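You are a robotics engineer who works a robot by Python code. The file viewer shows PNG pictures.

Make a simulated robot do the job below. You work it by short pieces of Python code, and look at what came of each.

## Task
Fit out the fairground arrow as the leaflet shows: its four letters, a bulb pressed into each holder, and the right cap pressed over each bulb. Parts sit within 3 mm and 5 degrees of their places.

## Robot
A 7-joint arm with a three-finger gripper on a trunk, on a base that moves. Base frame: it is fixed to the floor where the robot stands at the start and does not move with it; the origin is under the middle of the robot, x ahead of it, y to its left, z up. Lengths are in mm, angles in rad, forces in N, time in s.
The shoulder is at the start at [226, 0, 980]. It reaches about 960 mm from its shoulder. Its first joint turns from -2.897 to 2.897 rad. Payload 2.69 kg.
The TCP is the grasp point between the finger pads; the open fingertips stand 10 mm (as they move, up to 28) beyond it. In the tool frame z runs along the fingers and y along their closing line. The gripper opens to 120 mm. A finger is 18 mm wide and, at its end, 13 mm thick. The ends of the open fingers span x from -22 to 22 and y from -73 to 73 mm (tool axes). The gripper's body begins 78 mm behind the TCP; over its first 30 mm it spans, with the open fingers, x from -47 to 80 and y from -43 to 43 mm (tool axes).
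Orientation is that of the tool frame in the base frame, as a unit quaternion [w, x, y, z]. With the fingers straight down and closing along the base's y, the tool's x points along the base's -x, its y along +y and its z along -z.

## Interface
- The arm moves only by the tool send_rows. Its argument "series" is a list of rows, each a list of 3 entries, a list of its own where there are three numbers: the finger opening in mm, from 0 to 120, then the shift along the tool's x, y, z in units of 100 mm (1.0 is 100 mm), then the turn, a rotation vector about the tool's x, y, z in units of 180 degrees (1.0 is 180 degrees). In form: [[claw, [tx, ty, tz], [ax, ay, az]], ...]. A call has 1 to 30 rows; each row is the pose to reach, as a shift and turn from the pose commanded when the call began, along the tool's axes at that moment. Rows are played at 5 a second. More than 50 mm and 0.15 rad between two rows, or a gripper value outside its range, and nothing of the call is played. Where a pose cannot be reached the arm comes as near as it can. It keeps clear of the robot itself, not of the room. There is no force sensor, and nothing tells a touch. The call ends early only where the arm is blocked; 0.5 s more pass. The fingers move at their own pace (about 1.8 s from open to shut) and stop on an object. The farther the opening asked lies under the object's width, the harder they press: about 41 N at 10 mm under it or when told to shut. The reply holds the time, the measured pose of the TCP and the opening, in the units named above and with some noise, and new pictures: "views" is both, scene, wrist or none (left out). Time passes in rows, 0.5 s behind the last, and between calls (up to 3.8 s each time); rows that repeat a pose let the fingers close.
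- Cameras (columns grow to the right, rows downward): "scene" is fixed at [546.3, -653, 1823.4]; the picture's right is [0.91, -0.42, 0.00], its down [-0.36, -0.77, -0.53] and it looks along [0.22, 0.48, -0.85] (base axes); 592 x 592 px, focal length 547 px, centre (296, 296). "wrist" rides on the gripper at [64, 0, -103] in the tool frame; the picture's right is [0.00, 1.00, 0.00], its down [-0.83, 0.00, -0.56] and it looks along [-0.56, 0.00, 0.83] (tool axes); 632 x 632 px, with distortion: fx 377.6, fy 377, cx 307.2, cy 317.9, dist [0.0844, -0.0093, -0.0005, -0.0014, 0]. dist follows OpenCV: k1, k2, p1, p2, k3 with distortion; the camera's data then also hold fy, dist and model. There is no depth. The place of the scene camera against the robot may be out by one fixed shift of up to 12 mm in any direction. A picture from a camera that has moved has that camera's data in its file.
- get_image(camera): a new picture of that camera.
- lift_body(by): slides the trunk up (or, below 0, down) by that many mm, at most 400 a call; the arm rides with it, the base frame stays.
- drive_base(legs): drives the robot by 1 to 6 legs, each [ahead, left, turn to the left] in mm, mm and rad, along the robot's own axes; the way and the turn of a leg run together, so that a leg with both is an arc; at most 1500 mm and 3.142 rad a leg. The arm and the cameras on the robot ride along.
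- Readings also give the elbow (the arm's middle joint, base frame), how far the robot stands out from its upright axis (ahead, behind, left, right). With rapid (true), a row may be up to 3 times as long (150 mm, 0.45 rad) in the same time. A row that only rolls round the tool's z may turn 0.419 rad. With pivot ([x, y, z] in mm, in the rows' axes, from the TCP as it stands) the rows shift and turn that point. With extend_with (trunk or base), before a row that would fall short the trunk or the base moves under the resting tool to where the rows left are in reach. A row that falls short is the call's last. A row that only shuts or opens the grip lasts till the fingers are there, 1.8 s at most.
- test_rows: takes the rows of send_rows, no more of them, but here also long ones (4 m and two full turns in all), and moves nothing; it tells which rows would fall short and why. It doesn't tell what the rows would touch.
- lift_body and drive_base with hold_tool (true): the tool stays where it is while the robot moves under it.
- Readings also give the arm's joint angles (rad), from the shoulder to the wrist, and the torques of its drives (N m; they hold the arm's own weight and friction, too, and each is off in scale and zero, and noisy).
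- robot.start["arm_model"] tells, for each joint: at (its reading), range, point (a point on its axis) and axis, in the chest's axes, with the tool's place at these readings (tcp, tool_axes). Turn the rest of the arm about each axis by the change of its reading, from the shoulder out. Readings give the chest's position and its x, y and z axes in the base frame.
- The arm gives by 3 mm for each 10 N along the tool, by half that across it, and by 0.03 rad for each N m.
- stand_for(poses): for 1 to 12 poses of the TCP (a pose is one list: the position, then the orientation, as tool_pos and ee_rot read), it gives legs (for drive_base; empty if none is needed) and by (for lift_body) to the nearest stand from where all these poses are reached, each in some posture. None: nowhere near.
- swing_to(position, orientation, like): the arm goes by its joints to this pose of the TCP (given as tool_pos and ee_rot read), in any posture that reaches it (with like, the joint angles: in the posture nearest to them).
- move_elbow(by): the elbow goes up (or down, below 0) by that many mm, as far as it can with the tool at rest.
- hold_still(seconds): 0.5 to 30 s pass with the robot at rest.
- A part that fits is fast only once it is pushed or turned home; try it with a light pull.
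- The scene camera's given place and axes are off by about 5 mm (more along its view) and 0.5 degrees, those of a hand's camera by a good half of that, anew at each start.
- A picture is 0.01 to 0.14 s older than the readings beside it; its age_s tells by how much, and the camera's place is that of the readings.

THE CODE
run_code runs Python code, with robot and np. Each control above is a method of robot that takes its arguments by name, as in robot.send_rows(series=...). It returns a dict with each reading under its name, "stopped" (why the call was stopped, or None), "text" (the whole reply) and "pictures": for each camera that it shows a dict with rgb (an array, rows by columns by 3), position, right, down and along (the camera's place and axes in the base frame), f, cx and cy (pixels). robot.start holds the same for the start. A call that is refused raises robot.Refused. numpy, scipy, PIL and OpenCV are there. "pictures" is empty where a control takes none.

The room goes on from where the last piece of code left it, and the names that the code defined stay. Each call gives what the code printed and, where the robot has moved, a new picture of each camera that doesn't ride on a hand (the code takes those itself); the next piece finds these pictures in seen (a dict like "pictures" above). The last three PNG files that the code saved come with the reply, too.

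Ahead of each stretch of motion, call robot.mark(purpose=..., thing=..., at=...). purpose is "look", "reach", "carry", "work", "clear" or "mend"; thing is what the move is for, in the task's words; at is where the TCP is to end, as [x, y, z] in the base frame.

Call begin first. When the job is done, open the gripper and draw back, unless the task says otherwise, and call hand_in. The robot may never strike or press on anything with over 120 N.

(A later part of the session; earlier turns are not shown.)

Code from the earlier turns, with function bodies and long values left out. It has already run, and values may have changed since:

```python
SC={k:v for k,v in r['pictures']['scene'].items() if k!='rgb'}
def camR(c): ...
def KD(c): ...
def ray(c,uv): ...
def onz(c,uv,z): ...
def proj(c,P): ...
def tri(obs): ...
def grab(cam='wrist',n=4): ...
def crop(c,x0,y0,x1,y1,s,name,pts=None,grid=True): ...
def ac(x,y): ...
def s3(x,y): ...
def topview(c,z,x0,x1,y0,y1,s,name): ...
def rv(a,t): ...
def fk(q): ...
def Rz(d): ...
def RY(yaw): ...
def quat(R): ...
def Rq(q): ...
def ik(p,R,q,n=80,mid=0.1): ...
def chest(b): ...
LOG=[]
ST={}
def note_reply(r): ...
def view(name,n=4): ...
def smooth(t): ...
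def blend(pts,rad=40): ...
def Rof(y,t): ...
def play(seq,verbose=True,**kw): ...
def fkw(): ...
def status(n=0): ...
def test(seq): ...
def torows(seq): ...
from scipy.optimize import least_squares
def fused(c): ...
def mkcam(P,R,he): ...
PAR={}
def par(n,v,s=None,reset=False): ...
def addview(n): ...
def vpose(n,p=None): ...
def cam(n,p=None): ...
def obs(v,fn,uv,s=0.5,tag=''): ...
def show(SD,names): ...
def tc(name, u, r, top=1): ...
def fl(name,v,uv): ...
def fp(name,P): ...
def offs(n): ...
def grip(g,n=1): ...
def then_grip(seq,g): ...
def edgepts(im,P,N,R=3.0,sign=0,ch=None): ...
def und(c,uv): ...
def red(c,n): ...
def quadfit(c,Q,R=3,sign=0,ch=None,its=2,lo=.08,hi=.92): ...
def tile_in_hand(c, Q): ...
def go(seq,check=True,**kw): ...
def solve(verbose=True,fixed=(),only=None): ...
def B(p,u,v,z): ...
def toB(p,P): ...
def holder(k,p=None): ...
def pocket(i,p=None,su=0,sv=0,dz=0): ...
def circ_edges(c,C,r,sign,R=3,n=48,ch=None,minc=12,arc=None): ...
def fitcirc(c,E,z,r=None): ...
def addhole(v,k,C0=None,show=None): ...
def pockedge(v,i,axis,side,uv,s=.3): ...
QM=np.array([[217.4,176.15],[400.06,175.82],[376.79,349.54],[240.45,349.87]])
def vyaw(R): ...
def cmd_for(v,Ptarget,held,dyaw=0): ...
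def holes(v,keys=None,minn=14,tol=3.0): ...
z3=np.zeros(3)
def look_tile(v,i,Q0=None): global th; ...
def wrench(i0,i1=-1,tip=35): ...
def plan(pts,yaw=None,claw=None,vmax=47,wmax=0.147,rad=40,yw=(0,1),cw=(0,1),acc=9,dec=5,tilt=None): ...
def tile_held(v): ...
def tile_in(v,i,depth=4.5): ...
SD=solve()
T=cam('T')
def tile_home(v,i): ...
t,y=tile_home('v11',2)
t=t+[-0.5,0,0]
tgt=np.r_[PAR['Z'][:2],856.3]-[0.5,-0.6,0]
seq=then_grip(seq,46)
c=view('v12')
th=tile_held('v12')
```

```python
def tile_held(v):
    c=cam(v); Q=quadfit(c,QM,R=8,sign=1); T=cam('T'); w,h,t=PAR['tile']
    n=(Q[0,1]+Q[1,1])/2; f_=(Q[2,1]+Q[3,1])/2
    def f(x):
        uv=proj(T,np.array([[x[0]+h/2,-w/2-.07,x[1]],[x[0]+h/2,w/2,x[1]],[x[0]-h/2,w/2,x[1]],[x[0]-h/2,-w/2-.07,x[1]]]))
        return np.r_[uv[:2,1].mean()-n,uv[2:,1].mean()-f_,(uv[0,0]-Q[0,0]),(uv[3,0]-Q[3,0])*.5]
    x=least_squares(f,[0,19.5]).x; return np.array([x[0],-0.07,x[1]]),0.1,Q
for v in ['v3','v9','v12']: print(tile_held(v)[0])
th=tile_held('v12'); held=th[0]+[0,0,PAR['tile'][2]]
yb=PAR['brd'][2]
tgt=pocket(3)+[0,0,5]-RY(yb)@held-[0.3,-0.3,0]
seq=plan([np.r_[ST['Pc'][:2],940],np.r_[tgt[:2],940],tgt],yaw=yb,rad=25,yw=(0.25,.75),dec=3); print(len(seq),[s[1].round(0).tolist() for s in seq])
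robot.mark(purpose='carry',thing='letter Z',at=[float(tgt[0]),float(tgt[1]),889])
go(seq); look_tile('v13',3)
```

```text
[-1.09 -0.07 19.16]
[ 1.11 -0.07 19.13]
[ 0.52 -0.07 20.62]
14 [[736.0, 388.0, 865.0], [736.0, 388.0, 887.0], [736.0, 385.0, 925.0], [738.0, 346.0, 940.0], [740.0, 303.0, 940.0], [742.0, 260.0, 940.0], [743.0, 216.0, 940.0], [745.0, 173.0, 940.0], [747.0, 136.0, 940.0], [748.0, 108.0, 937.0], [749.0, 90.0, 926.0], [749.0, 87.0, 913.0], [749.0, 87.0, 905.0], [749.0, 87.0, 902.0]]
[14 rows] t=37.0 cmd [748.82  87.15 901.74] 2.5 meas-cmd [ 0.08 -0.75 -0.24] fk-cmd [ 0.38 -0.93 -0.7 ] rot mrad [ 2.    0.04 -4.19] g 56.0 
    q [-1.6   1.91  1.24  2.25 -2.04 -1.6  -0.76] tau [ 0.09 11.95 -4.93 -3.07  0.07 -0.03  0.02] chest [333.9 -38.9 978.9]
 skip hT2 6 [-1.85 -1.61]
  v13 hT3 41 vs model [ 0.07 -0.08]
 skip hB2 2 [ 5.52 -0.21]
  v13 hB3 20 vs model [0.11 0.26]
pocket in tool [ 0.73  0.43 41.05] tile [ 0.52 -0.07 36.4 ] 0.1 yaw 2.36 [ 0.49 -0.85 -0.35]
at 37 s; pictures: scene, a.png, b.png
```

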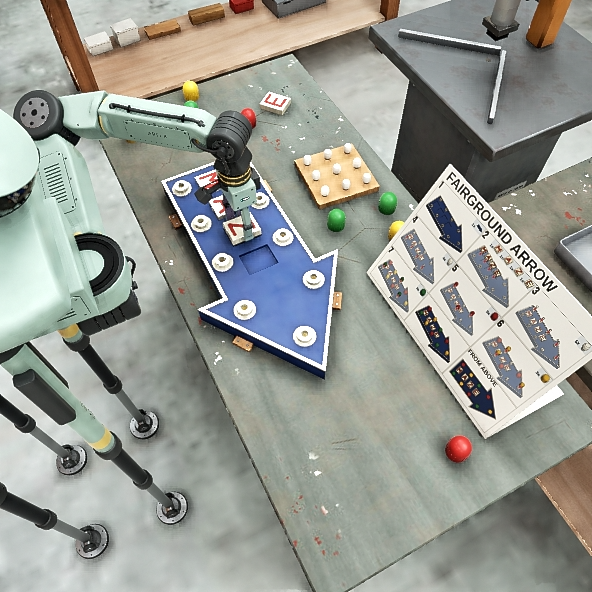

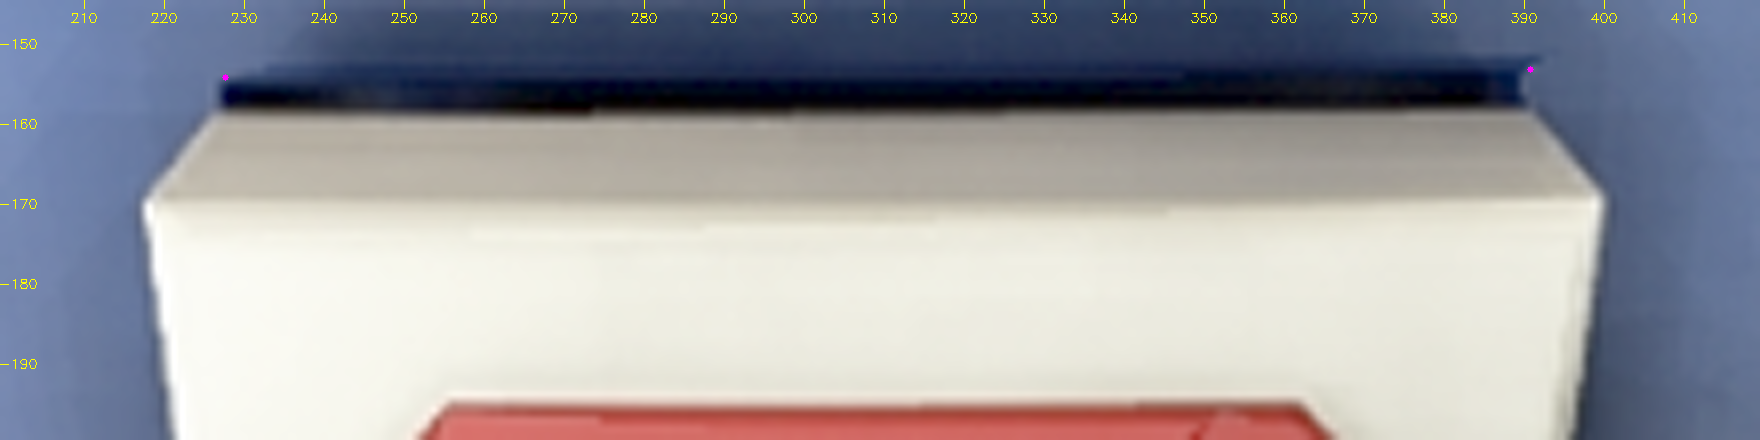

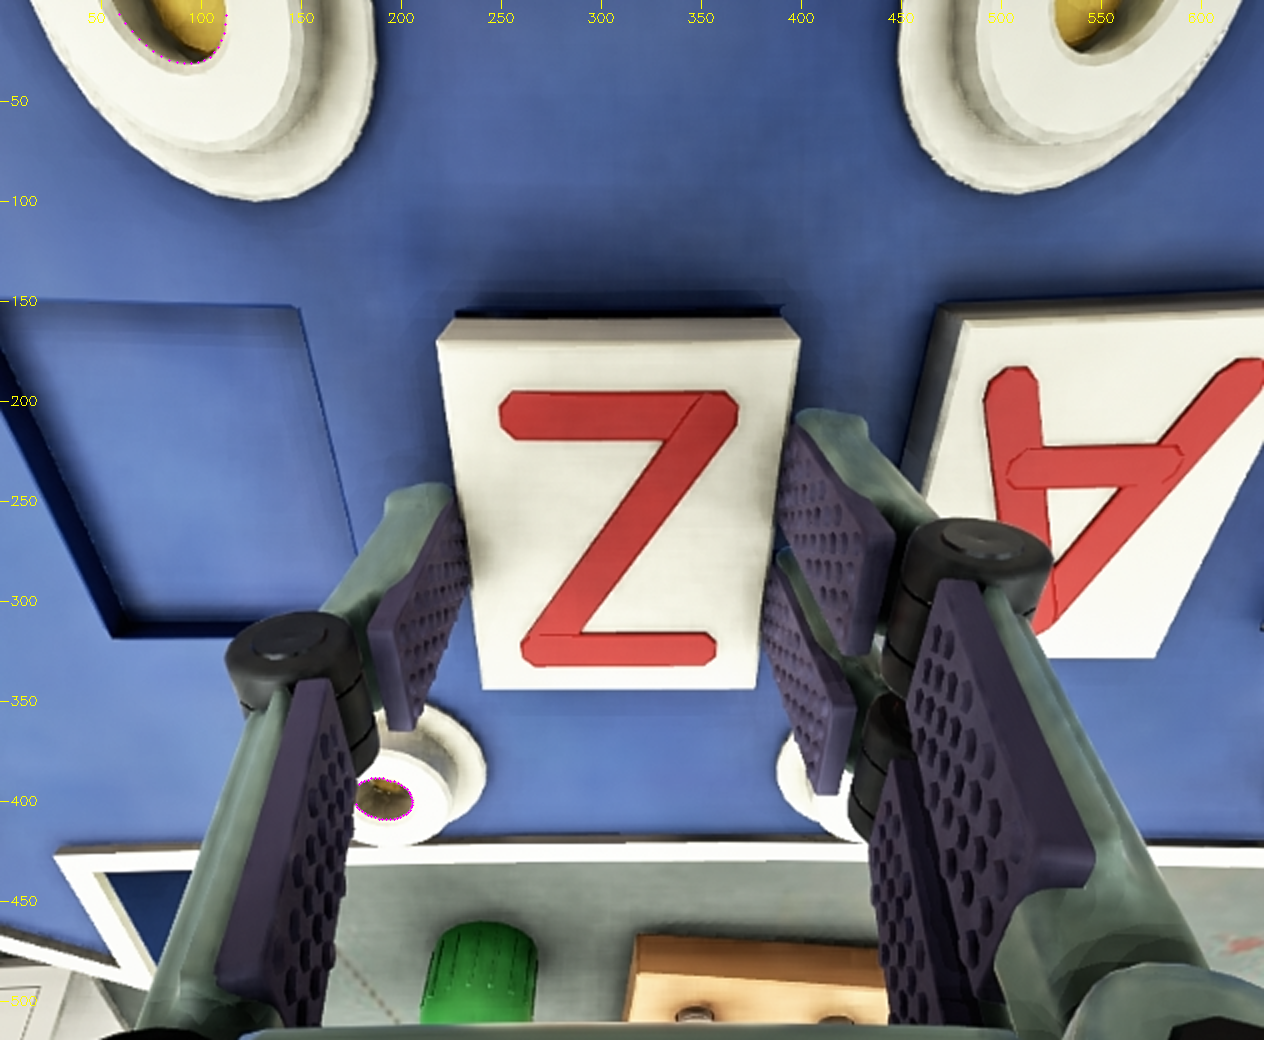

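```python
def tile_in(v,i,depth=4.5,adj=(0.4,0,0)):
    held=th[0]+[0,0,PAR['tile'][2]]
    P,R=vpose(v); dyaw=PAR['brd'][2]-(vyaw(R)-th[1])-0.03
    tgt=cmd_for(v,pocket(i)+adj,held,dyaw); y=ST['yaw']+dyaw; print('corr',tgt-ST['Pc'],dyaw)
    h=ST['Pc'][2]-tgt[2]
    go([(46,tgt+[0,0,max(1.5,h-2)],y,z3),(46,tgt+[0,0,.5],y,z3),(46,tgt+[0,0,-1.5],y,z3),(46,tgt+[0,0,-depth],y,z3)])
i0=len(LOG)-1
tile_in('v13',3,adj=(0.35,-0.25,0)); print(wrench(i0)); look_tile('v14',3)
```

```text
corr [ 0.12  0.25 -4.65] 0.24406502489035267
[4 rows] t=38.2 cmd [748.94  87.4  892.6 ] 2.8 meas-cmd [ 0.36 -0.6   0.8 ] fk-cmd [ 0.2  -0.83  0.38] rot mrad [ 2.05 -1.95 -0.45] g 56.0 
    q [-1.6   1.91  1.26  2.26 -2.02 -1.58 -0.76] tau [ 0.85 12.8  -4.86 -3.23  0.05 -0.1   0.  ] chest [334.  -39.  978.9]
(array([-1.43,  0.95, -0.64, -0.29, -0.45, -0.02]), array([ 0.31,  0.59,  0.16, -0.06, -0.  ,  0.  , -0.  ]))
 skip hT2 7 [-1.   -1.36]
  v14 hT3 33 vs model [-0.23  0.16]
pocket in tool [ 0.87 -0.12 32.96] tile [ 0.52 -0.07 36.4 ] 0.1 yaw 2.76 [ 0.43 -0.55  0.71]
at 38 s; pictures: scene, a.png, b.png
```

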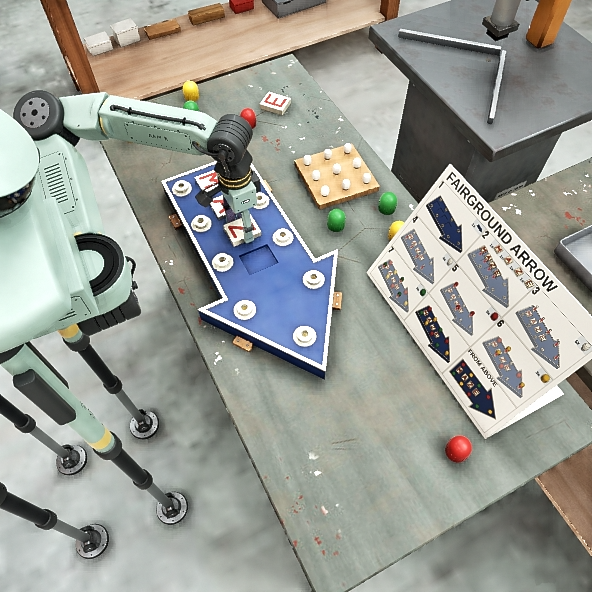

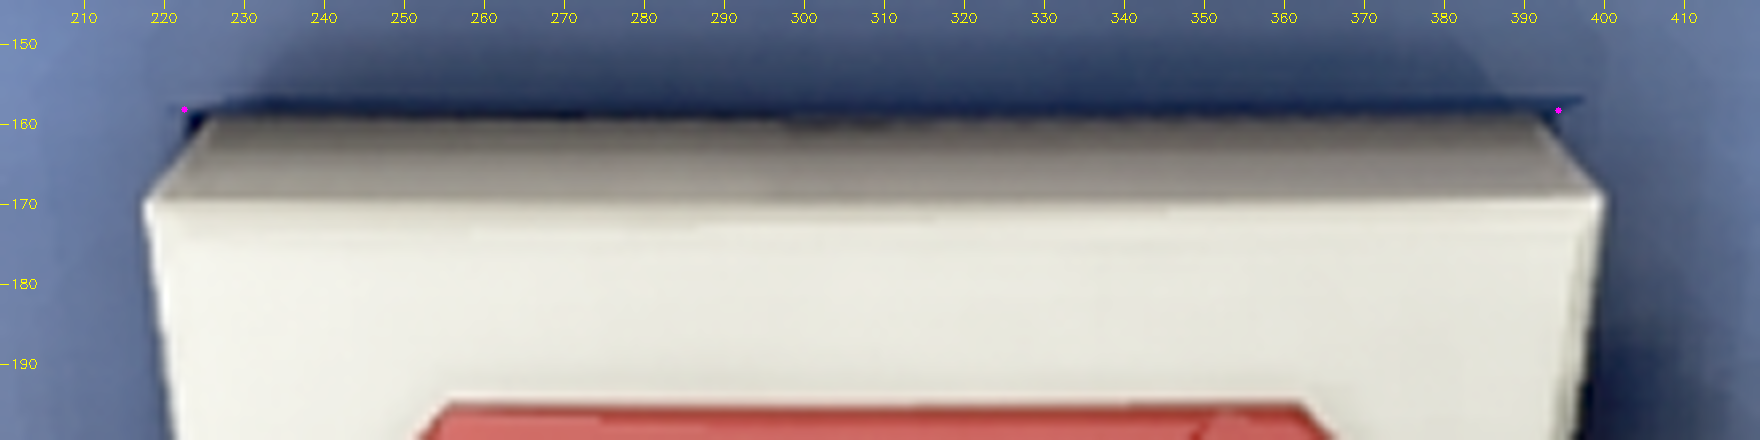

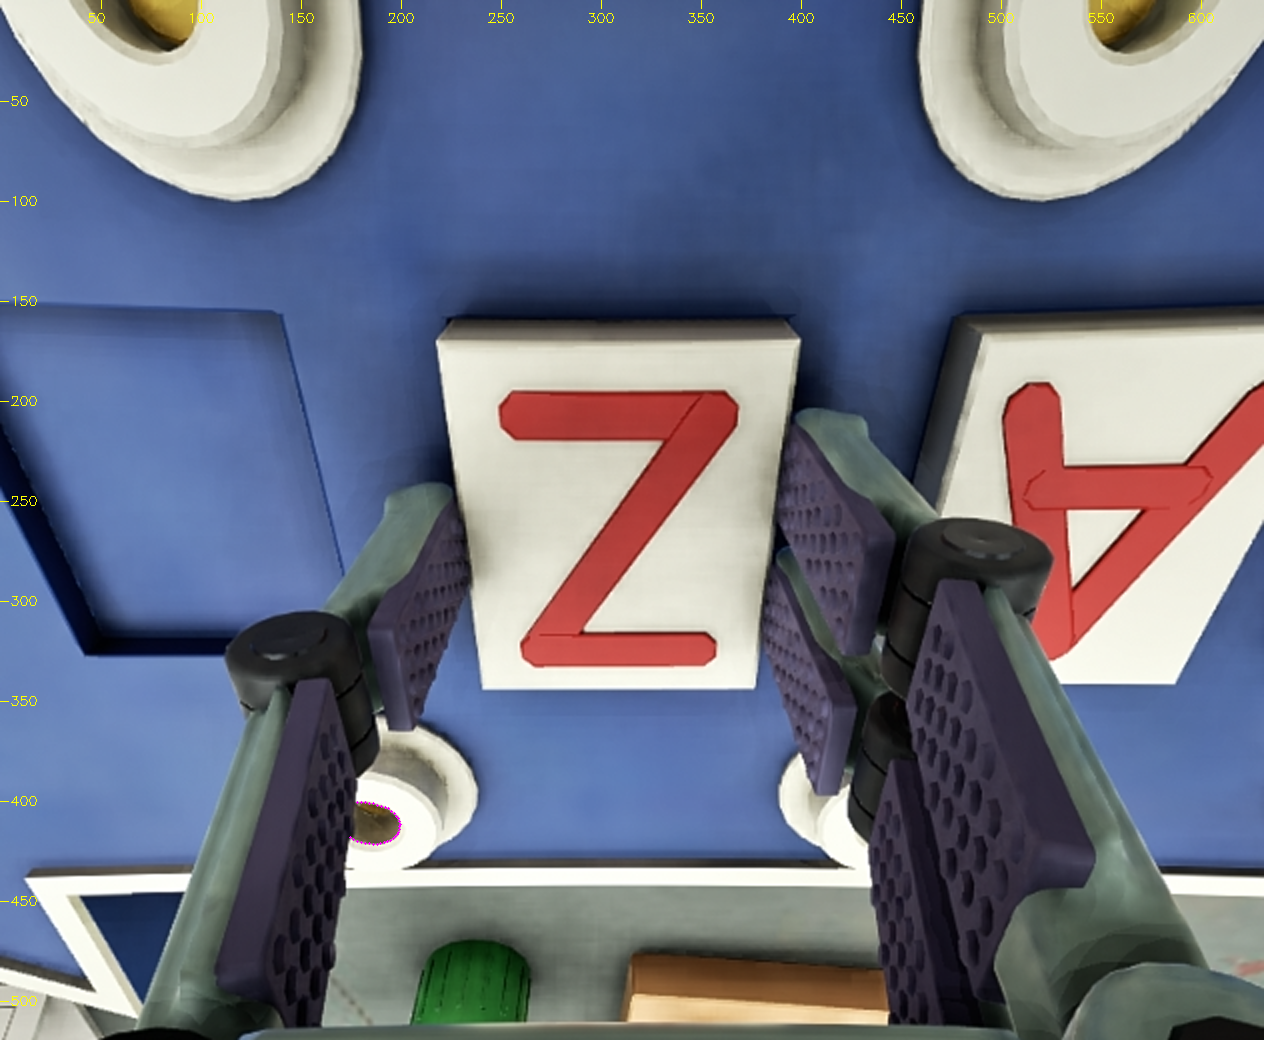

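```python
t,y=tile_home('v14',3)
robot.mark(purpose='work',thing='letter Z',at=list(map(float,t)))
play([(46,t+[0,0,-1],y,z3),(46,t+[0,0,-6.5],y,z3),(46,t+[0,0,-6.5],y,z3),(46,t+[0,0,-1],y,z3),(70,t+[0,0,-1],y,z3)])
robot.mark(purpose='clear',thing='letter Z',at=[790,110,960])
go(plan([ST['Pc']+[0,0,40],[790,110,960]],yaw=25,claw=76,rad=30,yw=(.35,1),cw=(.4,1),dec=12))
c=view('v15'); addview('v15'); E=holes('v15'); crop(c,0,0,632,520,2,'a.png',E)
def drive(legs):
    r0=ST['r']; c0=np.array(r0['chest position']); A0=np.array(r0['chest axes']).T
    r=robot.drive_base(legs=legs); note_reply(r)
    c1=np.array(r['chest position']); A1=np.array(r['chest axes']).T
    dy=np.degrees(np.arctan2(A1[1,0],A1[0,0])-np.arctan2(A0[1,0],A0[0,0]))
    Pn=c1+Rz(dy)@(ST['Pc']-c0); Pn[2]=ST['Pc'][2]
    ST['Pc']=Pn; ST['yaw']+=dy; ST['Rc']=Rof(ST['yaw'],ST['tilt']); LOG[-1]['Pc']=Pn.copy(); status(); print(r['robot x, y, heading'],r['stopped'],r['chest axes'])
robot.mark(purpose='reach',thing='letter E',at=[1006,487,857])
drive([[0,172,0]])
c=view('v16'); addview('v16'); E=holes('v16',tol=6); crop(c,0,0,632,520,2,'b.png',E);
```

```text
depth now 3.4366763734971713
[5 rows] t=39.4 cmd [748.94  87.4  888.53] 2.8 meas-cmd [-1.74 -0.2  -0.83] fk-cmd [-0.4  -0.85 -0.04] rot mrad [ 0.1  -4.    1.55] g 69.9 
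    q [-1.6   1.9   1.26  2.27 -2.01 -1.57 -0.77] tau [ 0.13 12.14 -4.82 -2.48  0.09  0.03 -0.06] chest [333.8 -39.  978.7]
[6 rows] t=41.2 cmd [790. 110. 960.] 25.0 meas-cmd [ 0.6 -1.5  0.7] fk-cmd [-0.99 -0.47 -0.07] rot mrad [-4.34  1.09 -3.11] g 76.2 
    q [-1.51  1.94  1.18  2.02 -2.08 -1.74 -1.06] tau [-0.06 13.85 -5.18 -2.66  0.08  0.03  0.03] chest [333.9 -39.  978.5]
  v15 hT2 38 vs model [ 0.54 -0.24]
  v15 hT3 38 vs model [ 0.52 -0.  ]
[0 rows] t=43.0 cmd [788.41 285.05 960.  ] 25.0 meas-cmd [-1.11 -2.15 -0.2 ] fk-cmd [-0.88 -1.42  0.12] rot mrad [-6.29  0.65 -3.01] g 76.2 
    q [-1.51  1.94  1.18  2.02 -2.08 -1.73 -1.06] tau [ 0.76 13.7  -5.17 -2.7  -0.02 -0.05 -0.04] chest [332.3 136.1 978.5]
[207.0, 133.2, 0.008] None [[1.0, 0.0033, 0.0], [-0.0033, 1.0, -0.0009], [0.0, 0.0009, 1.0]]
  v16 hT1 36 vs model [-0.18 -0.42]
  v16 hT2 29 vs model [-0.17 -0.17]
at 43 s; pictures: scene, a.png, b.png
```

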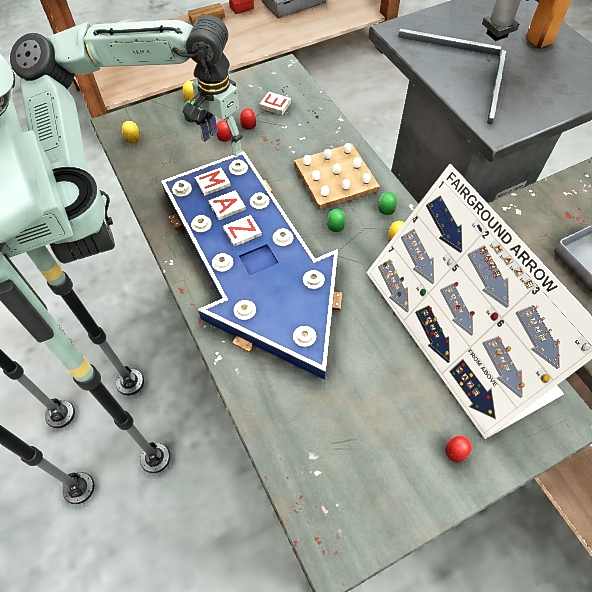

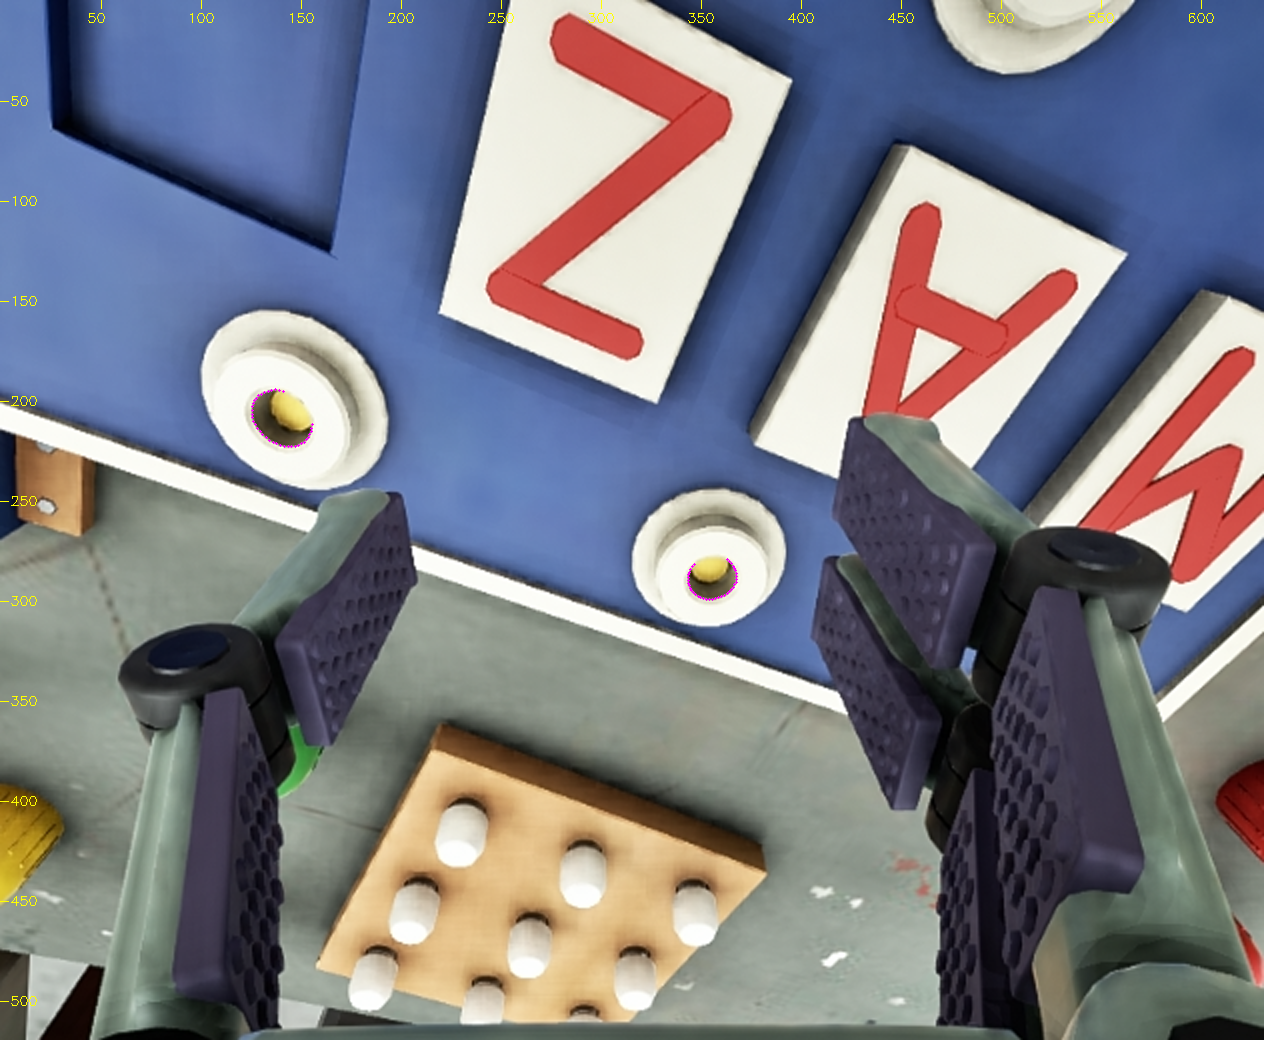

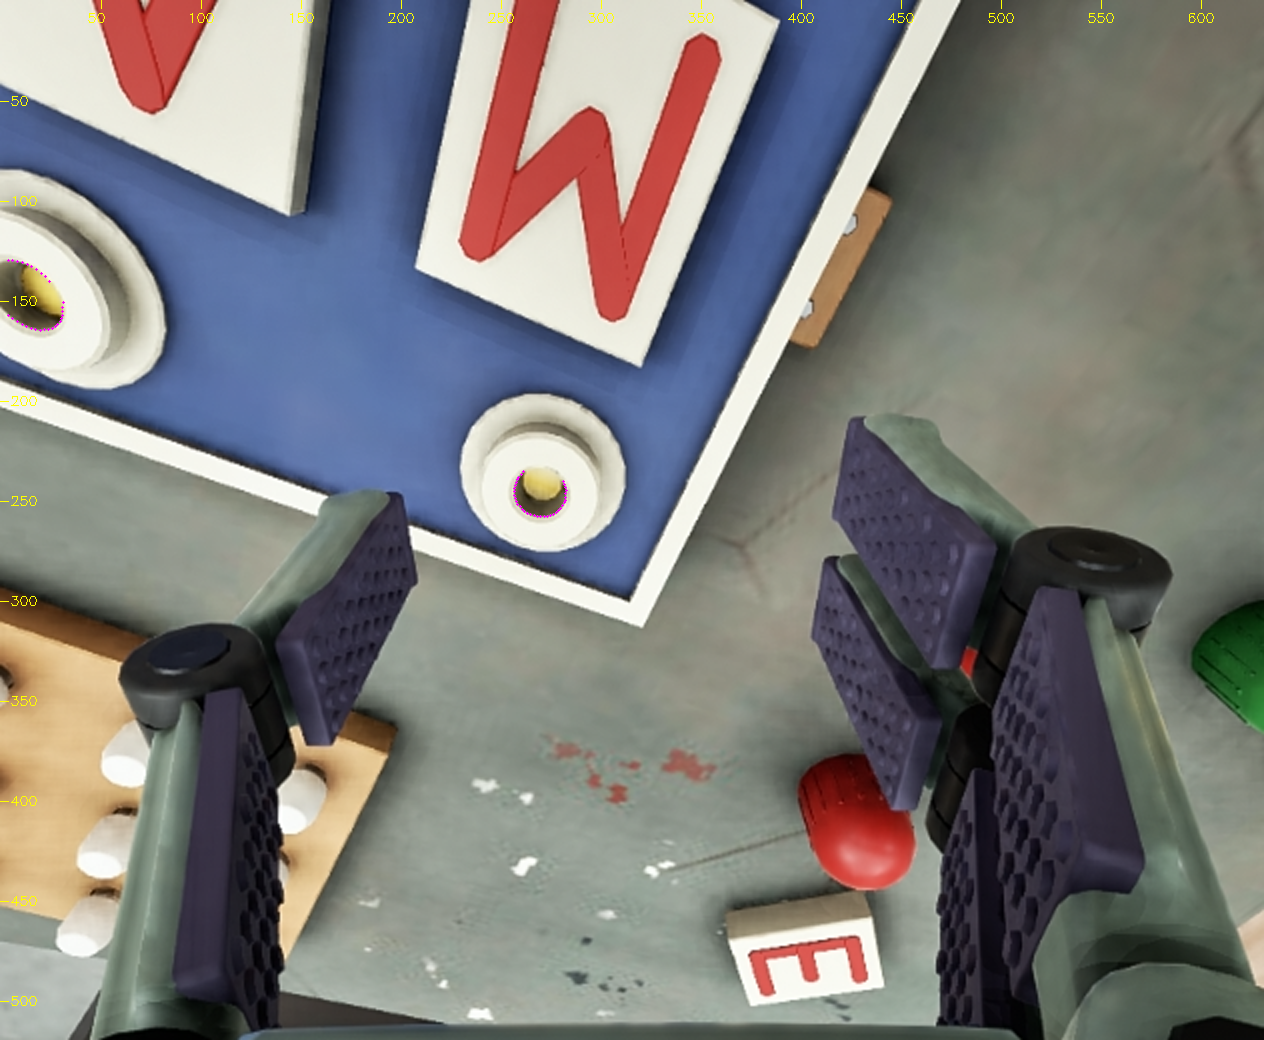

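```python
c=cam('v16'); crop(c,230,360,480,515,6,'a.png'); crop(cam('v15'),150,350,440,515,6,'b.png'); crop(SC,290,135,410,245,12,'c.png')
for v,i,pts in [('v15',3,[(395.5,39.5),(328.5,201.5),(219.5,156)]),('v15',2,[(563.5,127),(454.5,72),(377.5,219)]),('v16',1,[(389.5,20),(319.5,183),(207.5,133.5)])]:
    for z in (869,870): 
        X=onz(cam(v),pts,z); u,w=toB(PAR,X); print(v,i,z,u-(i-1)*PAR['pock'][0],w)
```

```text
v15 3 869 [-27.7  -28.63  28.02] [-33.51  35.02  35.35]
v15 3 870 [-27.54 -28.47  27.89] [-33.42  34.76  35.09]
v15 2 869 [-29.34  27.75  27.71] [-33.01 -33.18  33.74]
v15 2 870 [-28.75  28.05  28.01] [-32.92 -33.09  33.49]
v16 1 869 [-28.98 -27.23  28.83] [-32.09  33.95  33.71]
v16 1 870 [-28.85 -27.11  28.67] [-31.98  33.73  33.49]
at 43 s; pictures: a.png, b.png, c.png
```

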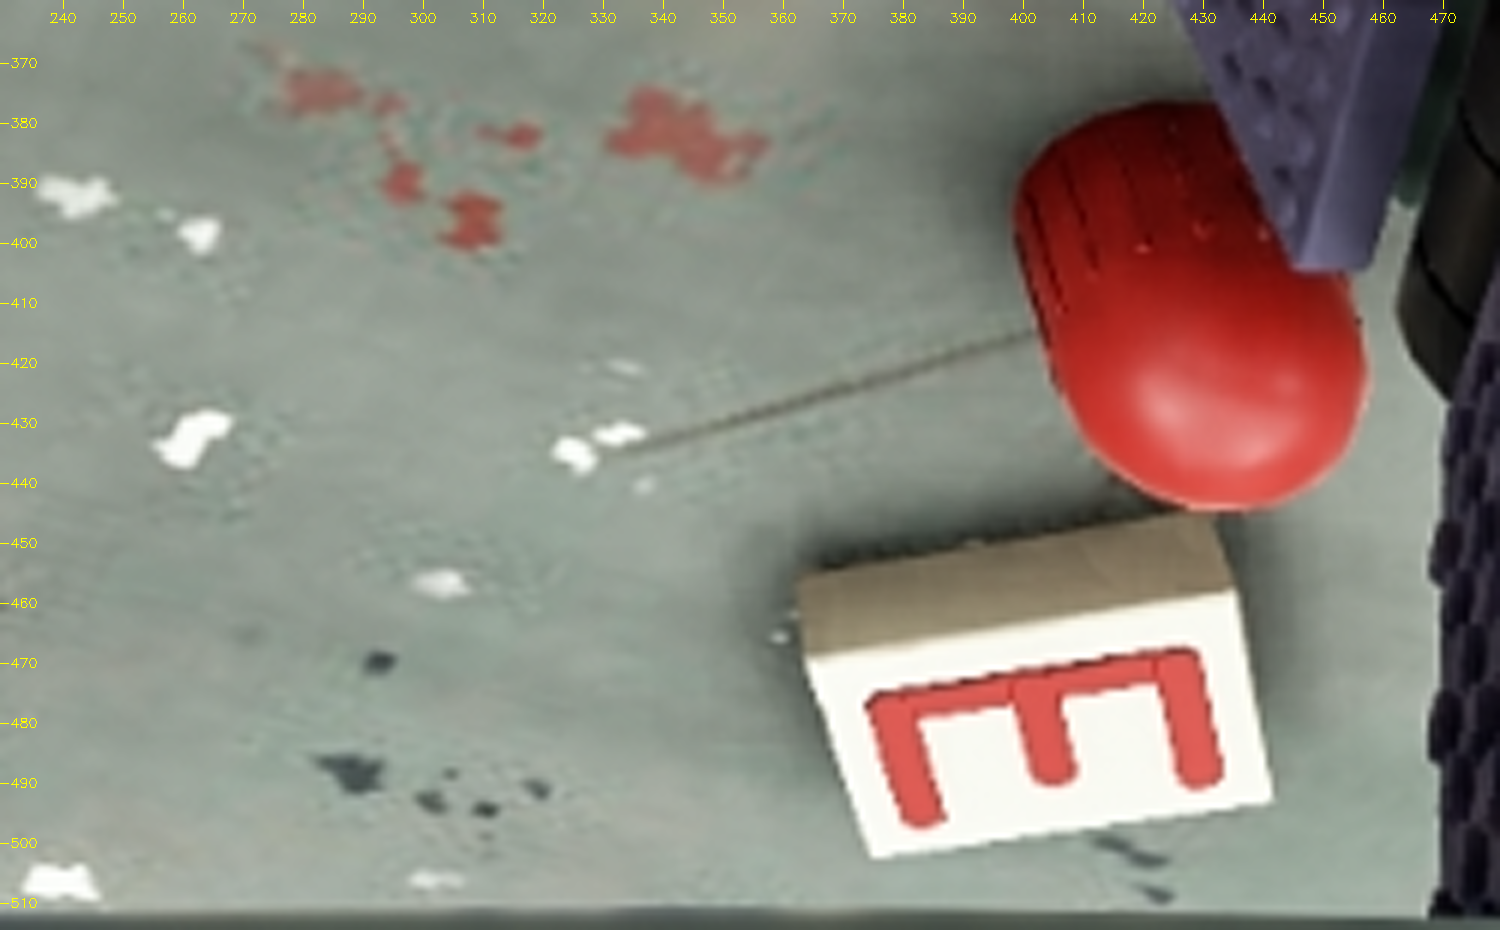

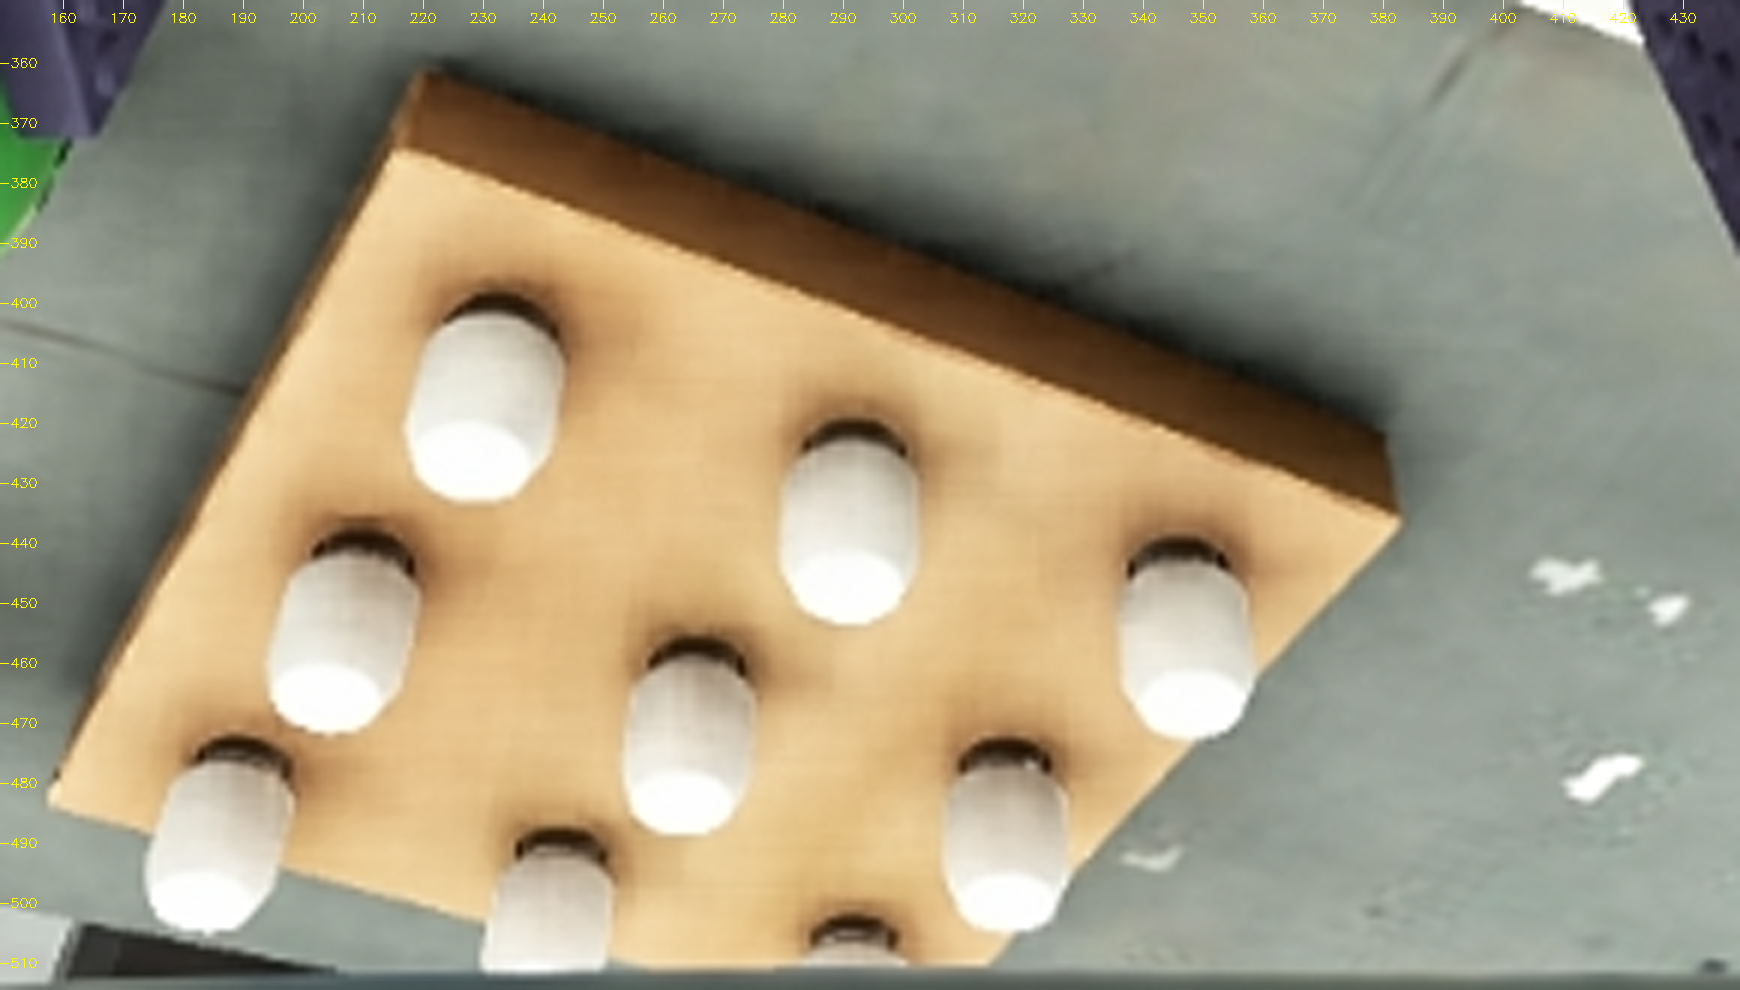

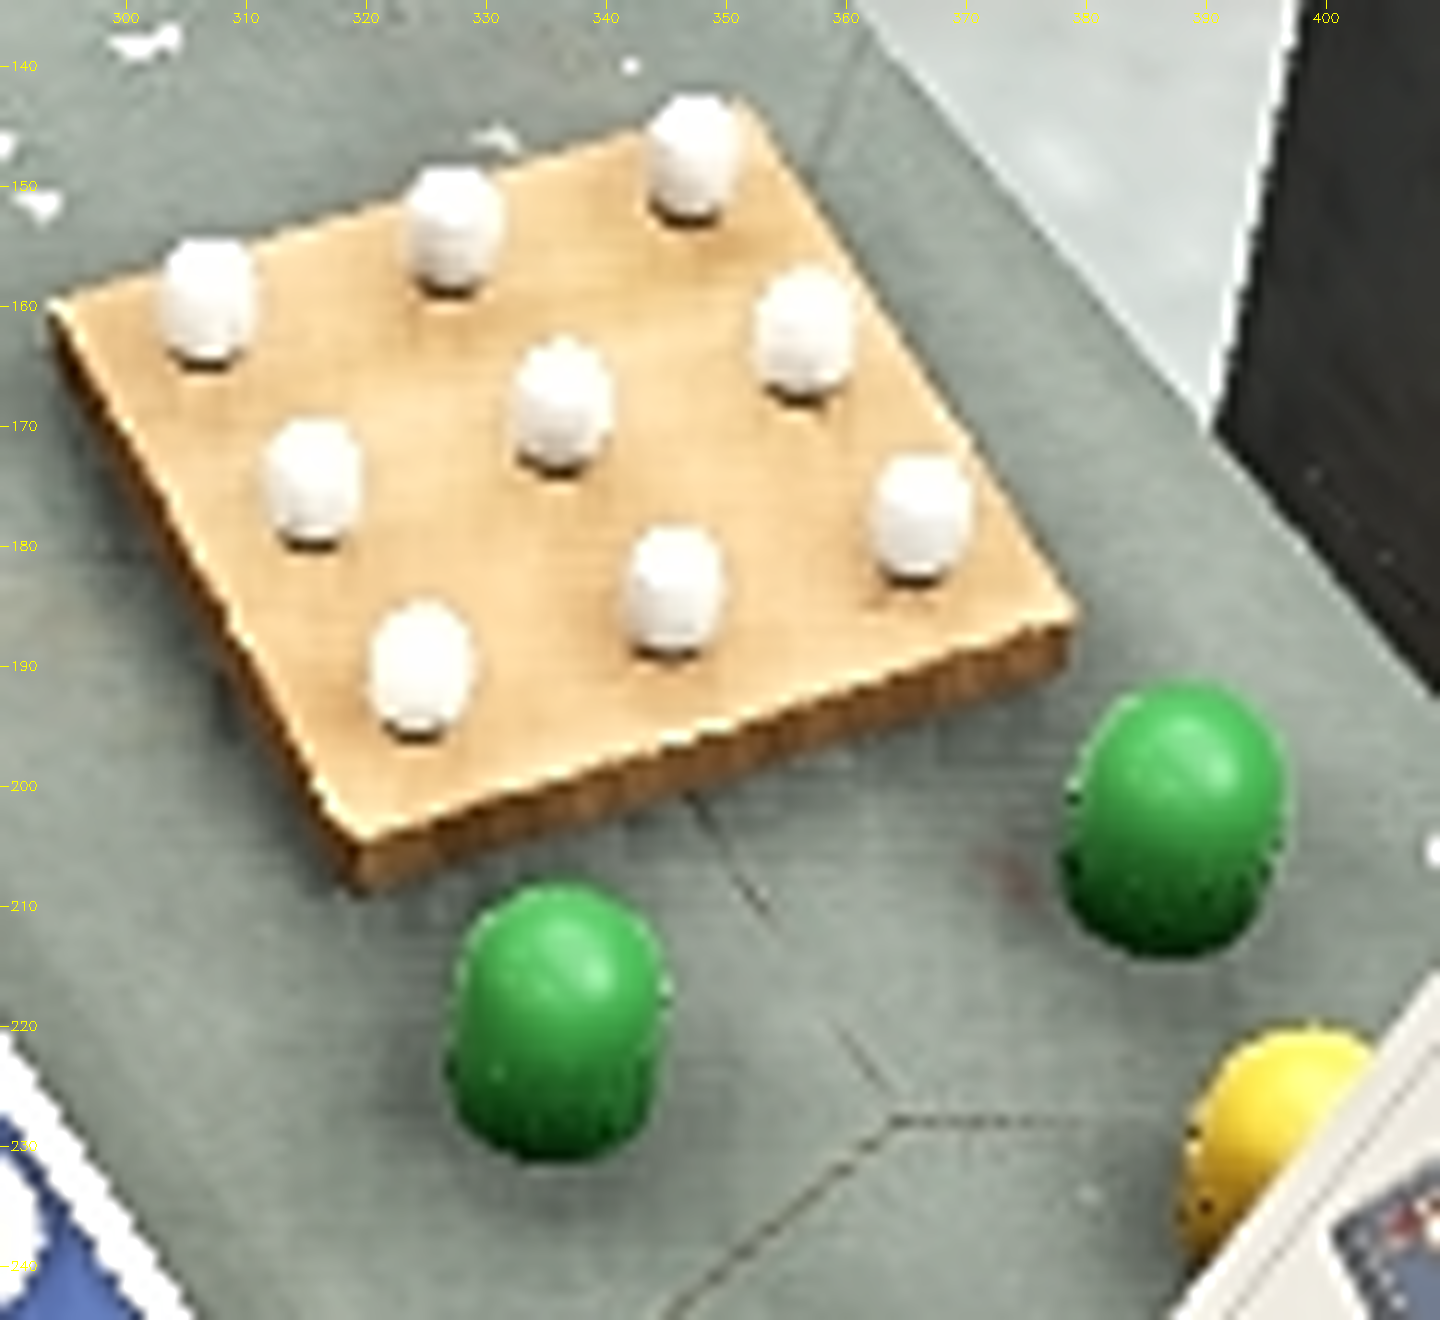

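```python
for v,u,r,t,uv in [('v16',-1,-1,1,(363.7,469.3)),('v16',1,-1,1,(435.7,458)),('v16',1,1,1,(441.7,493)),('v16',-1,1,1,(374.5,502.5)),('v16',-1,-1,0,(362.3,455.8)),('v16',1,-1,0,(432,444.8))]: obs(v,tc('E',u,r,t),uv,.5,'E')
for n,d in {'g1':dict(v16=(242.3,392.3),v15=(410.7,445.3)),'g2':dict(v16=(262.7,398.5),v15=(427.3,451)),'g3':dict(v16=(261.3,432.5),v15=(416.7,479.2),S=(301.7,138))}.items():
    for v,uv in d.items(): obs(v,fl(n,v,uv),uv,0.7,n)
par('tray',[1035,180,-3]); par('trs',[165,165,14]); par('bl',[55,860])
def TR(p,a,b,z):
    x,y,t=p['tray']; t=np.radians(t); return np.array([x+a*np.cos(t)-b*np.sin(t),y+a*np.sin(t)+b*np.cos(t),z])
def trc(a,b,top): return lambda p:TR(p,a*p['trs'][0]/2,b*p['trs'][1]/2,p['zt'][0]+top*p['trs'][2])
for v,a,b,t,uv in [('v15',-1,-1,1,(215.3,374)),('v15',-1,1,1,(383,436.5)),('v15',1,-1,1,(157.3,483.3)),('v15',-1,-1,0,(220,361)),('v15',-1,1,0,(380.3,422)),('S',-1,1,1,(293.3,159.5)),('S',1,1,1,(351.3,142.5)),('S',1,-1,1,(379.5,185.5)),('S',-1,-1,1,(319.5,204.7))]: obs(v,trc(a,b,t),uv,.7,'tray')
def bulb(i,j,p=None):   # i: 0 near..2 far ; j: 0 right(-y)..2 left
    p=p or PAR; return TR(p,(i-1)*p['bl'][0],(j-1)*p['bl'][0],p['bl'][1])
for i,j,uv in [(0,0,(228.3,426.5)),(0,1,(290.7,447.3)),(0,2,(348.7,467)),(1,0,(204.3,465.7)),(1,1,(263.3,483.3)),(1,2,(317.5,500)),(2,0,(183.7,499.7))]: obs('v15',(lambda i,j:lambda p:bulb(i,j,p))(i,j),uv,1,'bulbtop')
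SD=solve(); show(SD,['he','zt','E','tray','trs','bl','brd','zb','zh'])
tgt=np.r_[PAR['E'][:2],PAR['zt'][0]+34.3]-[0,-0.7,0.5]
seq=plan([[950,440,965],np.r_[tgt[:2],935],tgt],yaw=PAR['E'][2],rad=30,yw=(0,.8)); seq=then_grip(seq,46)
print(len(seq),[s[1].round(0).tolist()+[round(s[2])] for s in seq]); print(test(seq))
```

```text
cost 70.6 1379
he [-1.58 -0.55 -0.15 -1.32 -2.05  3.16] +- [0.46 0.2  2.45 0.65 1.16 0.96]
zt [821.73] +- [2.51]
E [1006.87  487.83  130.1 ] +- [0.8  0.77 0.36]
tray [1033.58  177.52   -3.02] +- [0.88 0.5  0.18]
trs [159.25 159.59  16.42] +- [1.06 0.7  0.67]
bl [ 55.01 861.77] +- [0.37 2.57]
brd [741.39 254.35   2.52] +- [0.45 0.29 0.05]
zb [860.28] +- [2.48]
zh [873.64] +- [2.47]
18 [[795.0, 291.0, 960.0, 29], [811.0, 307.0, 961.0, 37], [829.0, 324.0, 961.0, 45], [847.0, 342.0, 962.0, 53], [865.0, 359.0, 962.0, 61], [884.0, 376.0, 963.0, 69], [902.0, 394.0, 964.0, 78], [920.0, 411.0, 964.0, 86], [938.0, 429.0, 964.0, 94], [957.0, 445.0, 960.0, 102], [975.0, 461.0, 952.0, 110], [992.0, 476.0, 941.0, 118], [1004.0, 486.0, 922.0, 126], [1007.0, 489.0, 897.0, 130], [1007.0, 489.0, 874.0, 130], [1007.0, 489.0, 861.0, 130], [1007.0, 489.0, 856.0, 130], [1007.0, 489.0, 856.0, 130]]
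every row is in reach
at 43 s; pictures: scene
```

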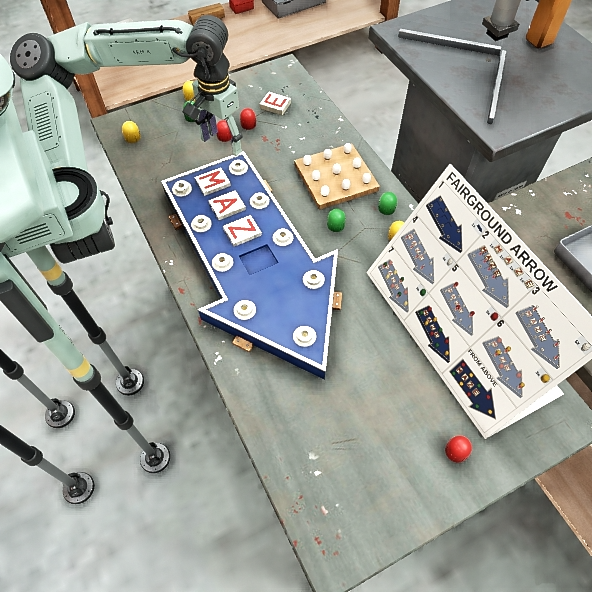

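```python
robot.mark(purpose='reach',thing='letter E',at=list(map(float,tgt)))
go(seq)
c=view('v17'); addview('v17'); th=tile_held('v17'); print(th); crop(c,0,0,632,520,2,'a.png',th[2]);
```

```text
[18 rows] t=47.6 cmd [1006.87  488.53  855.53] 130.1 meas-cmd [-1.57 -3.43  1.17] fk-cmd [-0.81 -2.32  0.56] rot mrad [-0.13  4.47 -7.24] g 55.9 
    q [-0.99  1.8   1.68  0.88 -1.82 -1.64 -2.15] tau [ 0.44 25.44 -4.27 -1.41 -0.01 -0.02 -0.02] chest [332.9 135.  979.3]
(array([ 1.17, -0.07, 16.43]), 0.1, array([[217.1 , 167.92],
       [399.93, 168.17],
       [374.23, 351.41],
       [240.55, 351.46]]))
at 48 s; pictures: scene, a.png
```

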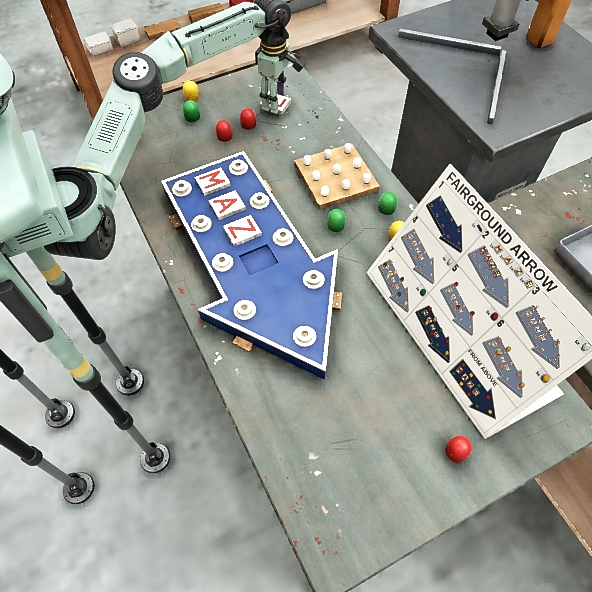

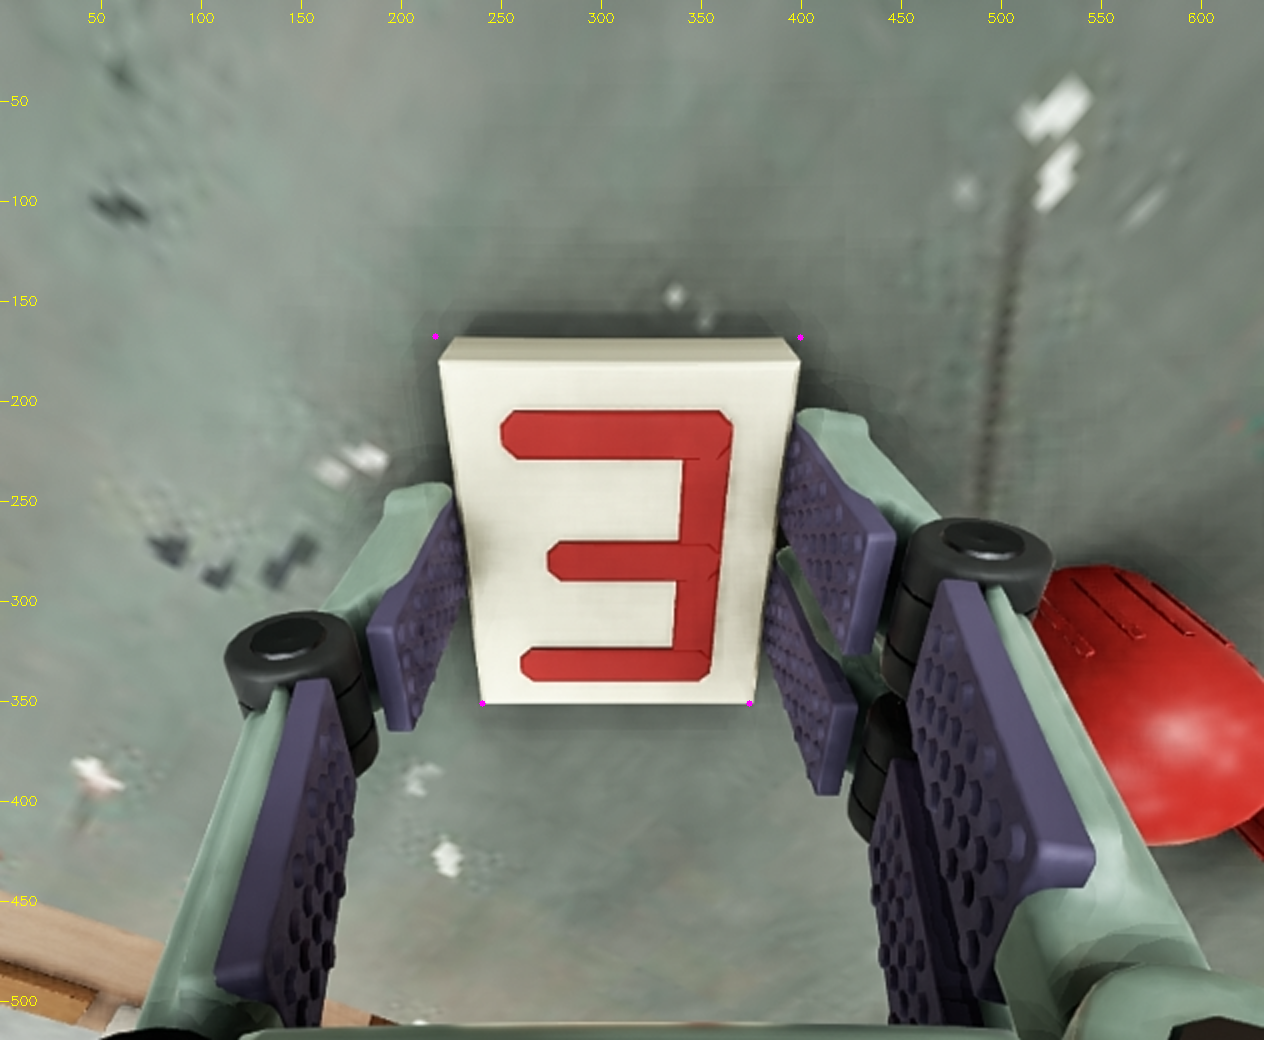

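```python
QM0=QM.copy(); QM=np.array([[219,180],[400,180],[376.5,351.4],[241,351.4]])
_q=quadfit
def tile_held(v,R=3):
    c=cam(v); Q=quadfit(c,QM,R=R,sign=1); T=cam('T'); w,h,t=PAR['tile']
    n=(Q[0,1]+Q[1,1])/2; f_=(Q[2,1]+Q[3,1])/2
    def f(x):
        uv=proj(T,np.array([[x[0]+h/2,-w/2-.07,x[1]],[x[0]+h/2,w/2,x[1]],[x[0]-h/2,w/2,x[1]],[x[0]-h/2,-w/2-.07,x[1]]]))
        return np.r_[uv[:2,1].mean()-n,uv[2:,1].mean()-f_,(uv[0,0]-Q[0,0]),(uv[3,0]-Q[3,0])*.5]
    x=least_squares(f,[0,19.5]).x; return np.array([x[0],-0.07,x[1]]),0.1,Q
th=tile_held('v17'); print(th); held=th[0]+[0,0,PAR['tile'][2]]
yb=PAR['brd'][2]
tgt=pocket(4)+[0,0,5]-RY(yb)@held-[-0.5,-2,0]
seq=plan([np.r_[ST['Pc'][:2],945],np.r_[tgt[:2],945],tgt],yaw=yb+.2,rad=25,yw=(0.12,.86),dec=3); print(len(seq),[s[1].round(0).tolist() for s in seq])
robot.mark(purpose='carry',thing='letter E',at=[float(tgt[0]),float(tgt[1]),889])
go(seq); look_tile('v18',4)
```

```text
(array([-2.53, -0.07, 19.73]), 0.1, array([[218.45, 179.29],
       [397.73, 180.21],
       [374.55, 351.41],
       [240.91, 351.45]]))
23 [[1007.0, 489.0, 865.0], [1007.0, 489.0, 887.0], [1007.0, 488.0, 921.0], [996.0, 468.0, 943.0], [980.0, 438.0, 945.0], [964.0, 407.0, 945.0], [948.0, 377.0, 945.0], [932.0, 346.0, 945.0], [915.0, 316.0, 945.0], [899.0, 286.0, 945.0], [883.0, 255.0, 945.0], [867.0, 225.0, 945.0], [851.0, 195.0, 945.0], [835.0, 164.0, 945.0], [819.0, 134.0, 945.0], [803.0, 103.0, 945.0], [787.0, 73.0, 945.0], [770.0, 43.0, 945.0], [757.0, 18.0, 940.0], [751.0, 5.0, 925.0], [750.0, 5.0, 912.0], [750.0, 5.0, 904.0], [750.0, 5.0, 901.0]]
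[23 rows] t=52.5 cmd [750.43   4.87 900.64] 2.7 meas-cmd [-1.43 -2.37  0.06] fk-cmd [-0.56 -2.04  0.18] rot mrad [-4.05  1.9  -1.5 ] g 55.9 
    q [-0.81  1.87  1.23  2.24 -2.02 -1.63 -1.54] tau [-0.03 12.36 -5.11 -2.51  0.02  0.06  0.03] chest [332.3 135.  978.6]
  v18 hT2 22 vs model [-0.47  0.19]
  v18 hT3 48 vs model [-0.73 -0.04]
  v18 hT4 29 vs model [-0.62 -0.36]
  v18 hB3 29 vs model [-0.61 -0.06]
pocket in tool [-2.7  -0.11 40.94] tile [-2.53 -0.07 35.36] 0.1 yaw 2.7 [-0.57 -1.77  0.59]
at 53 s; pictures: scene, a.png, b.png
```

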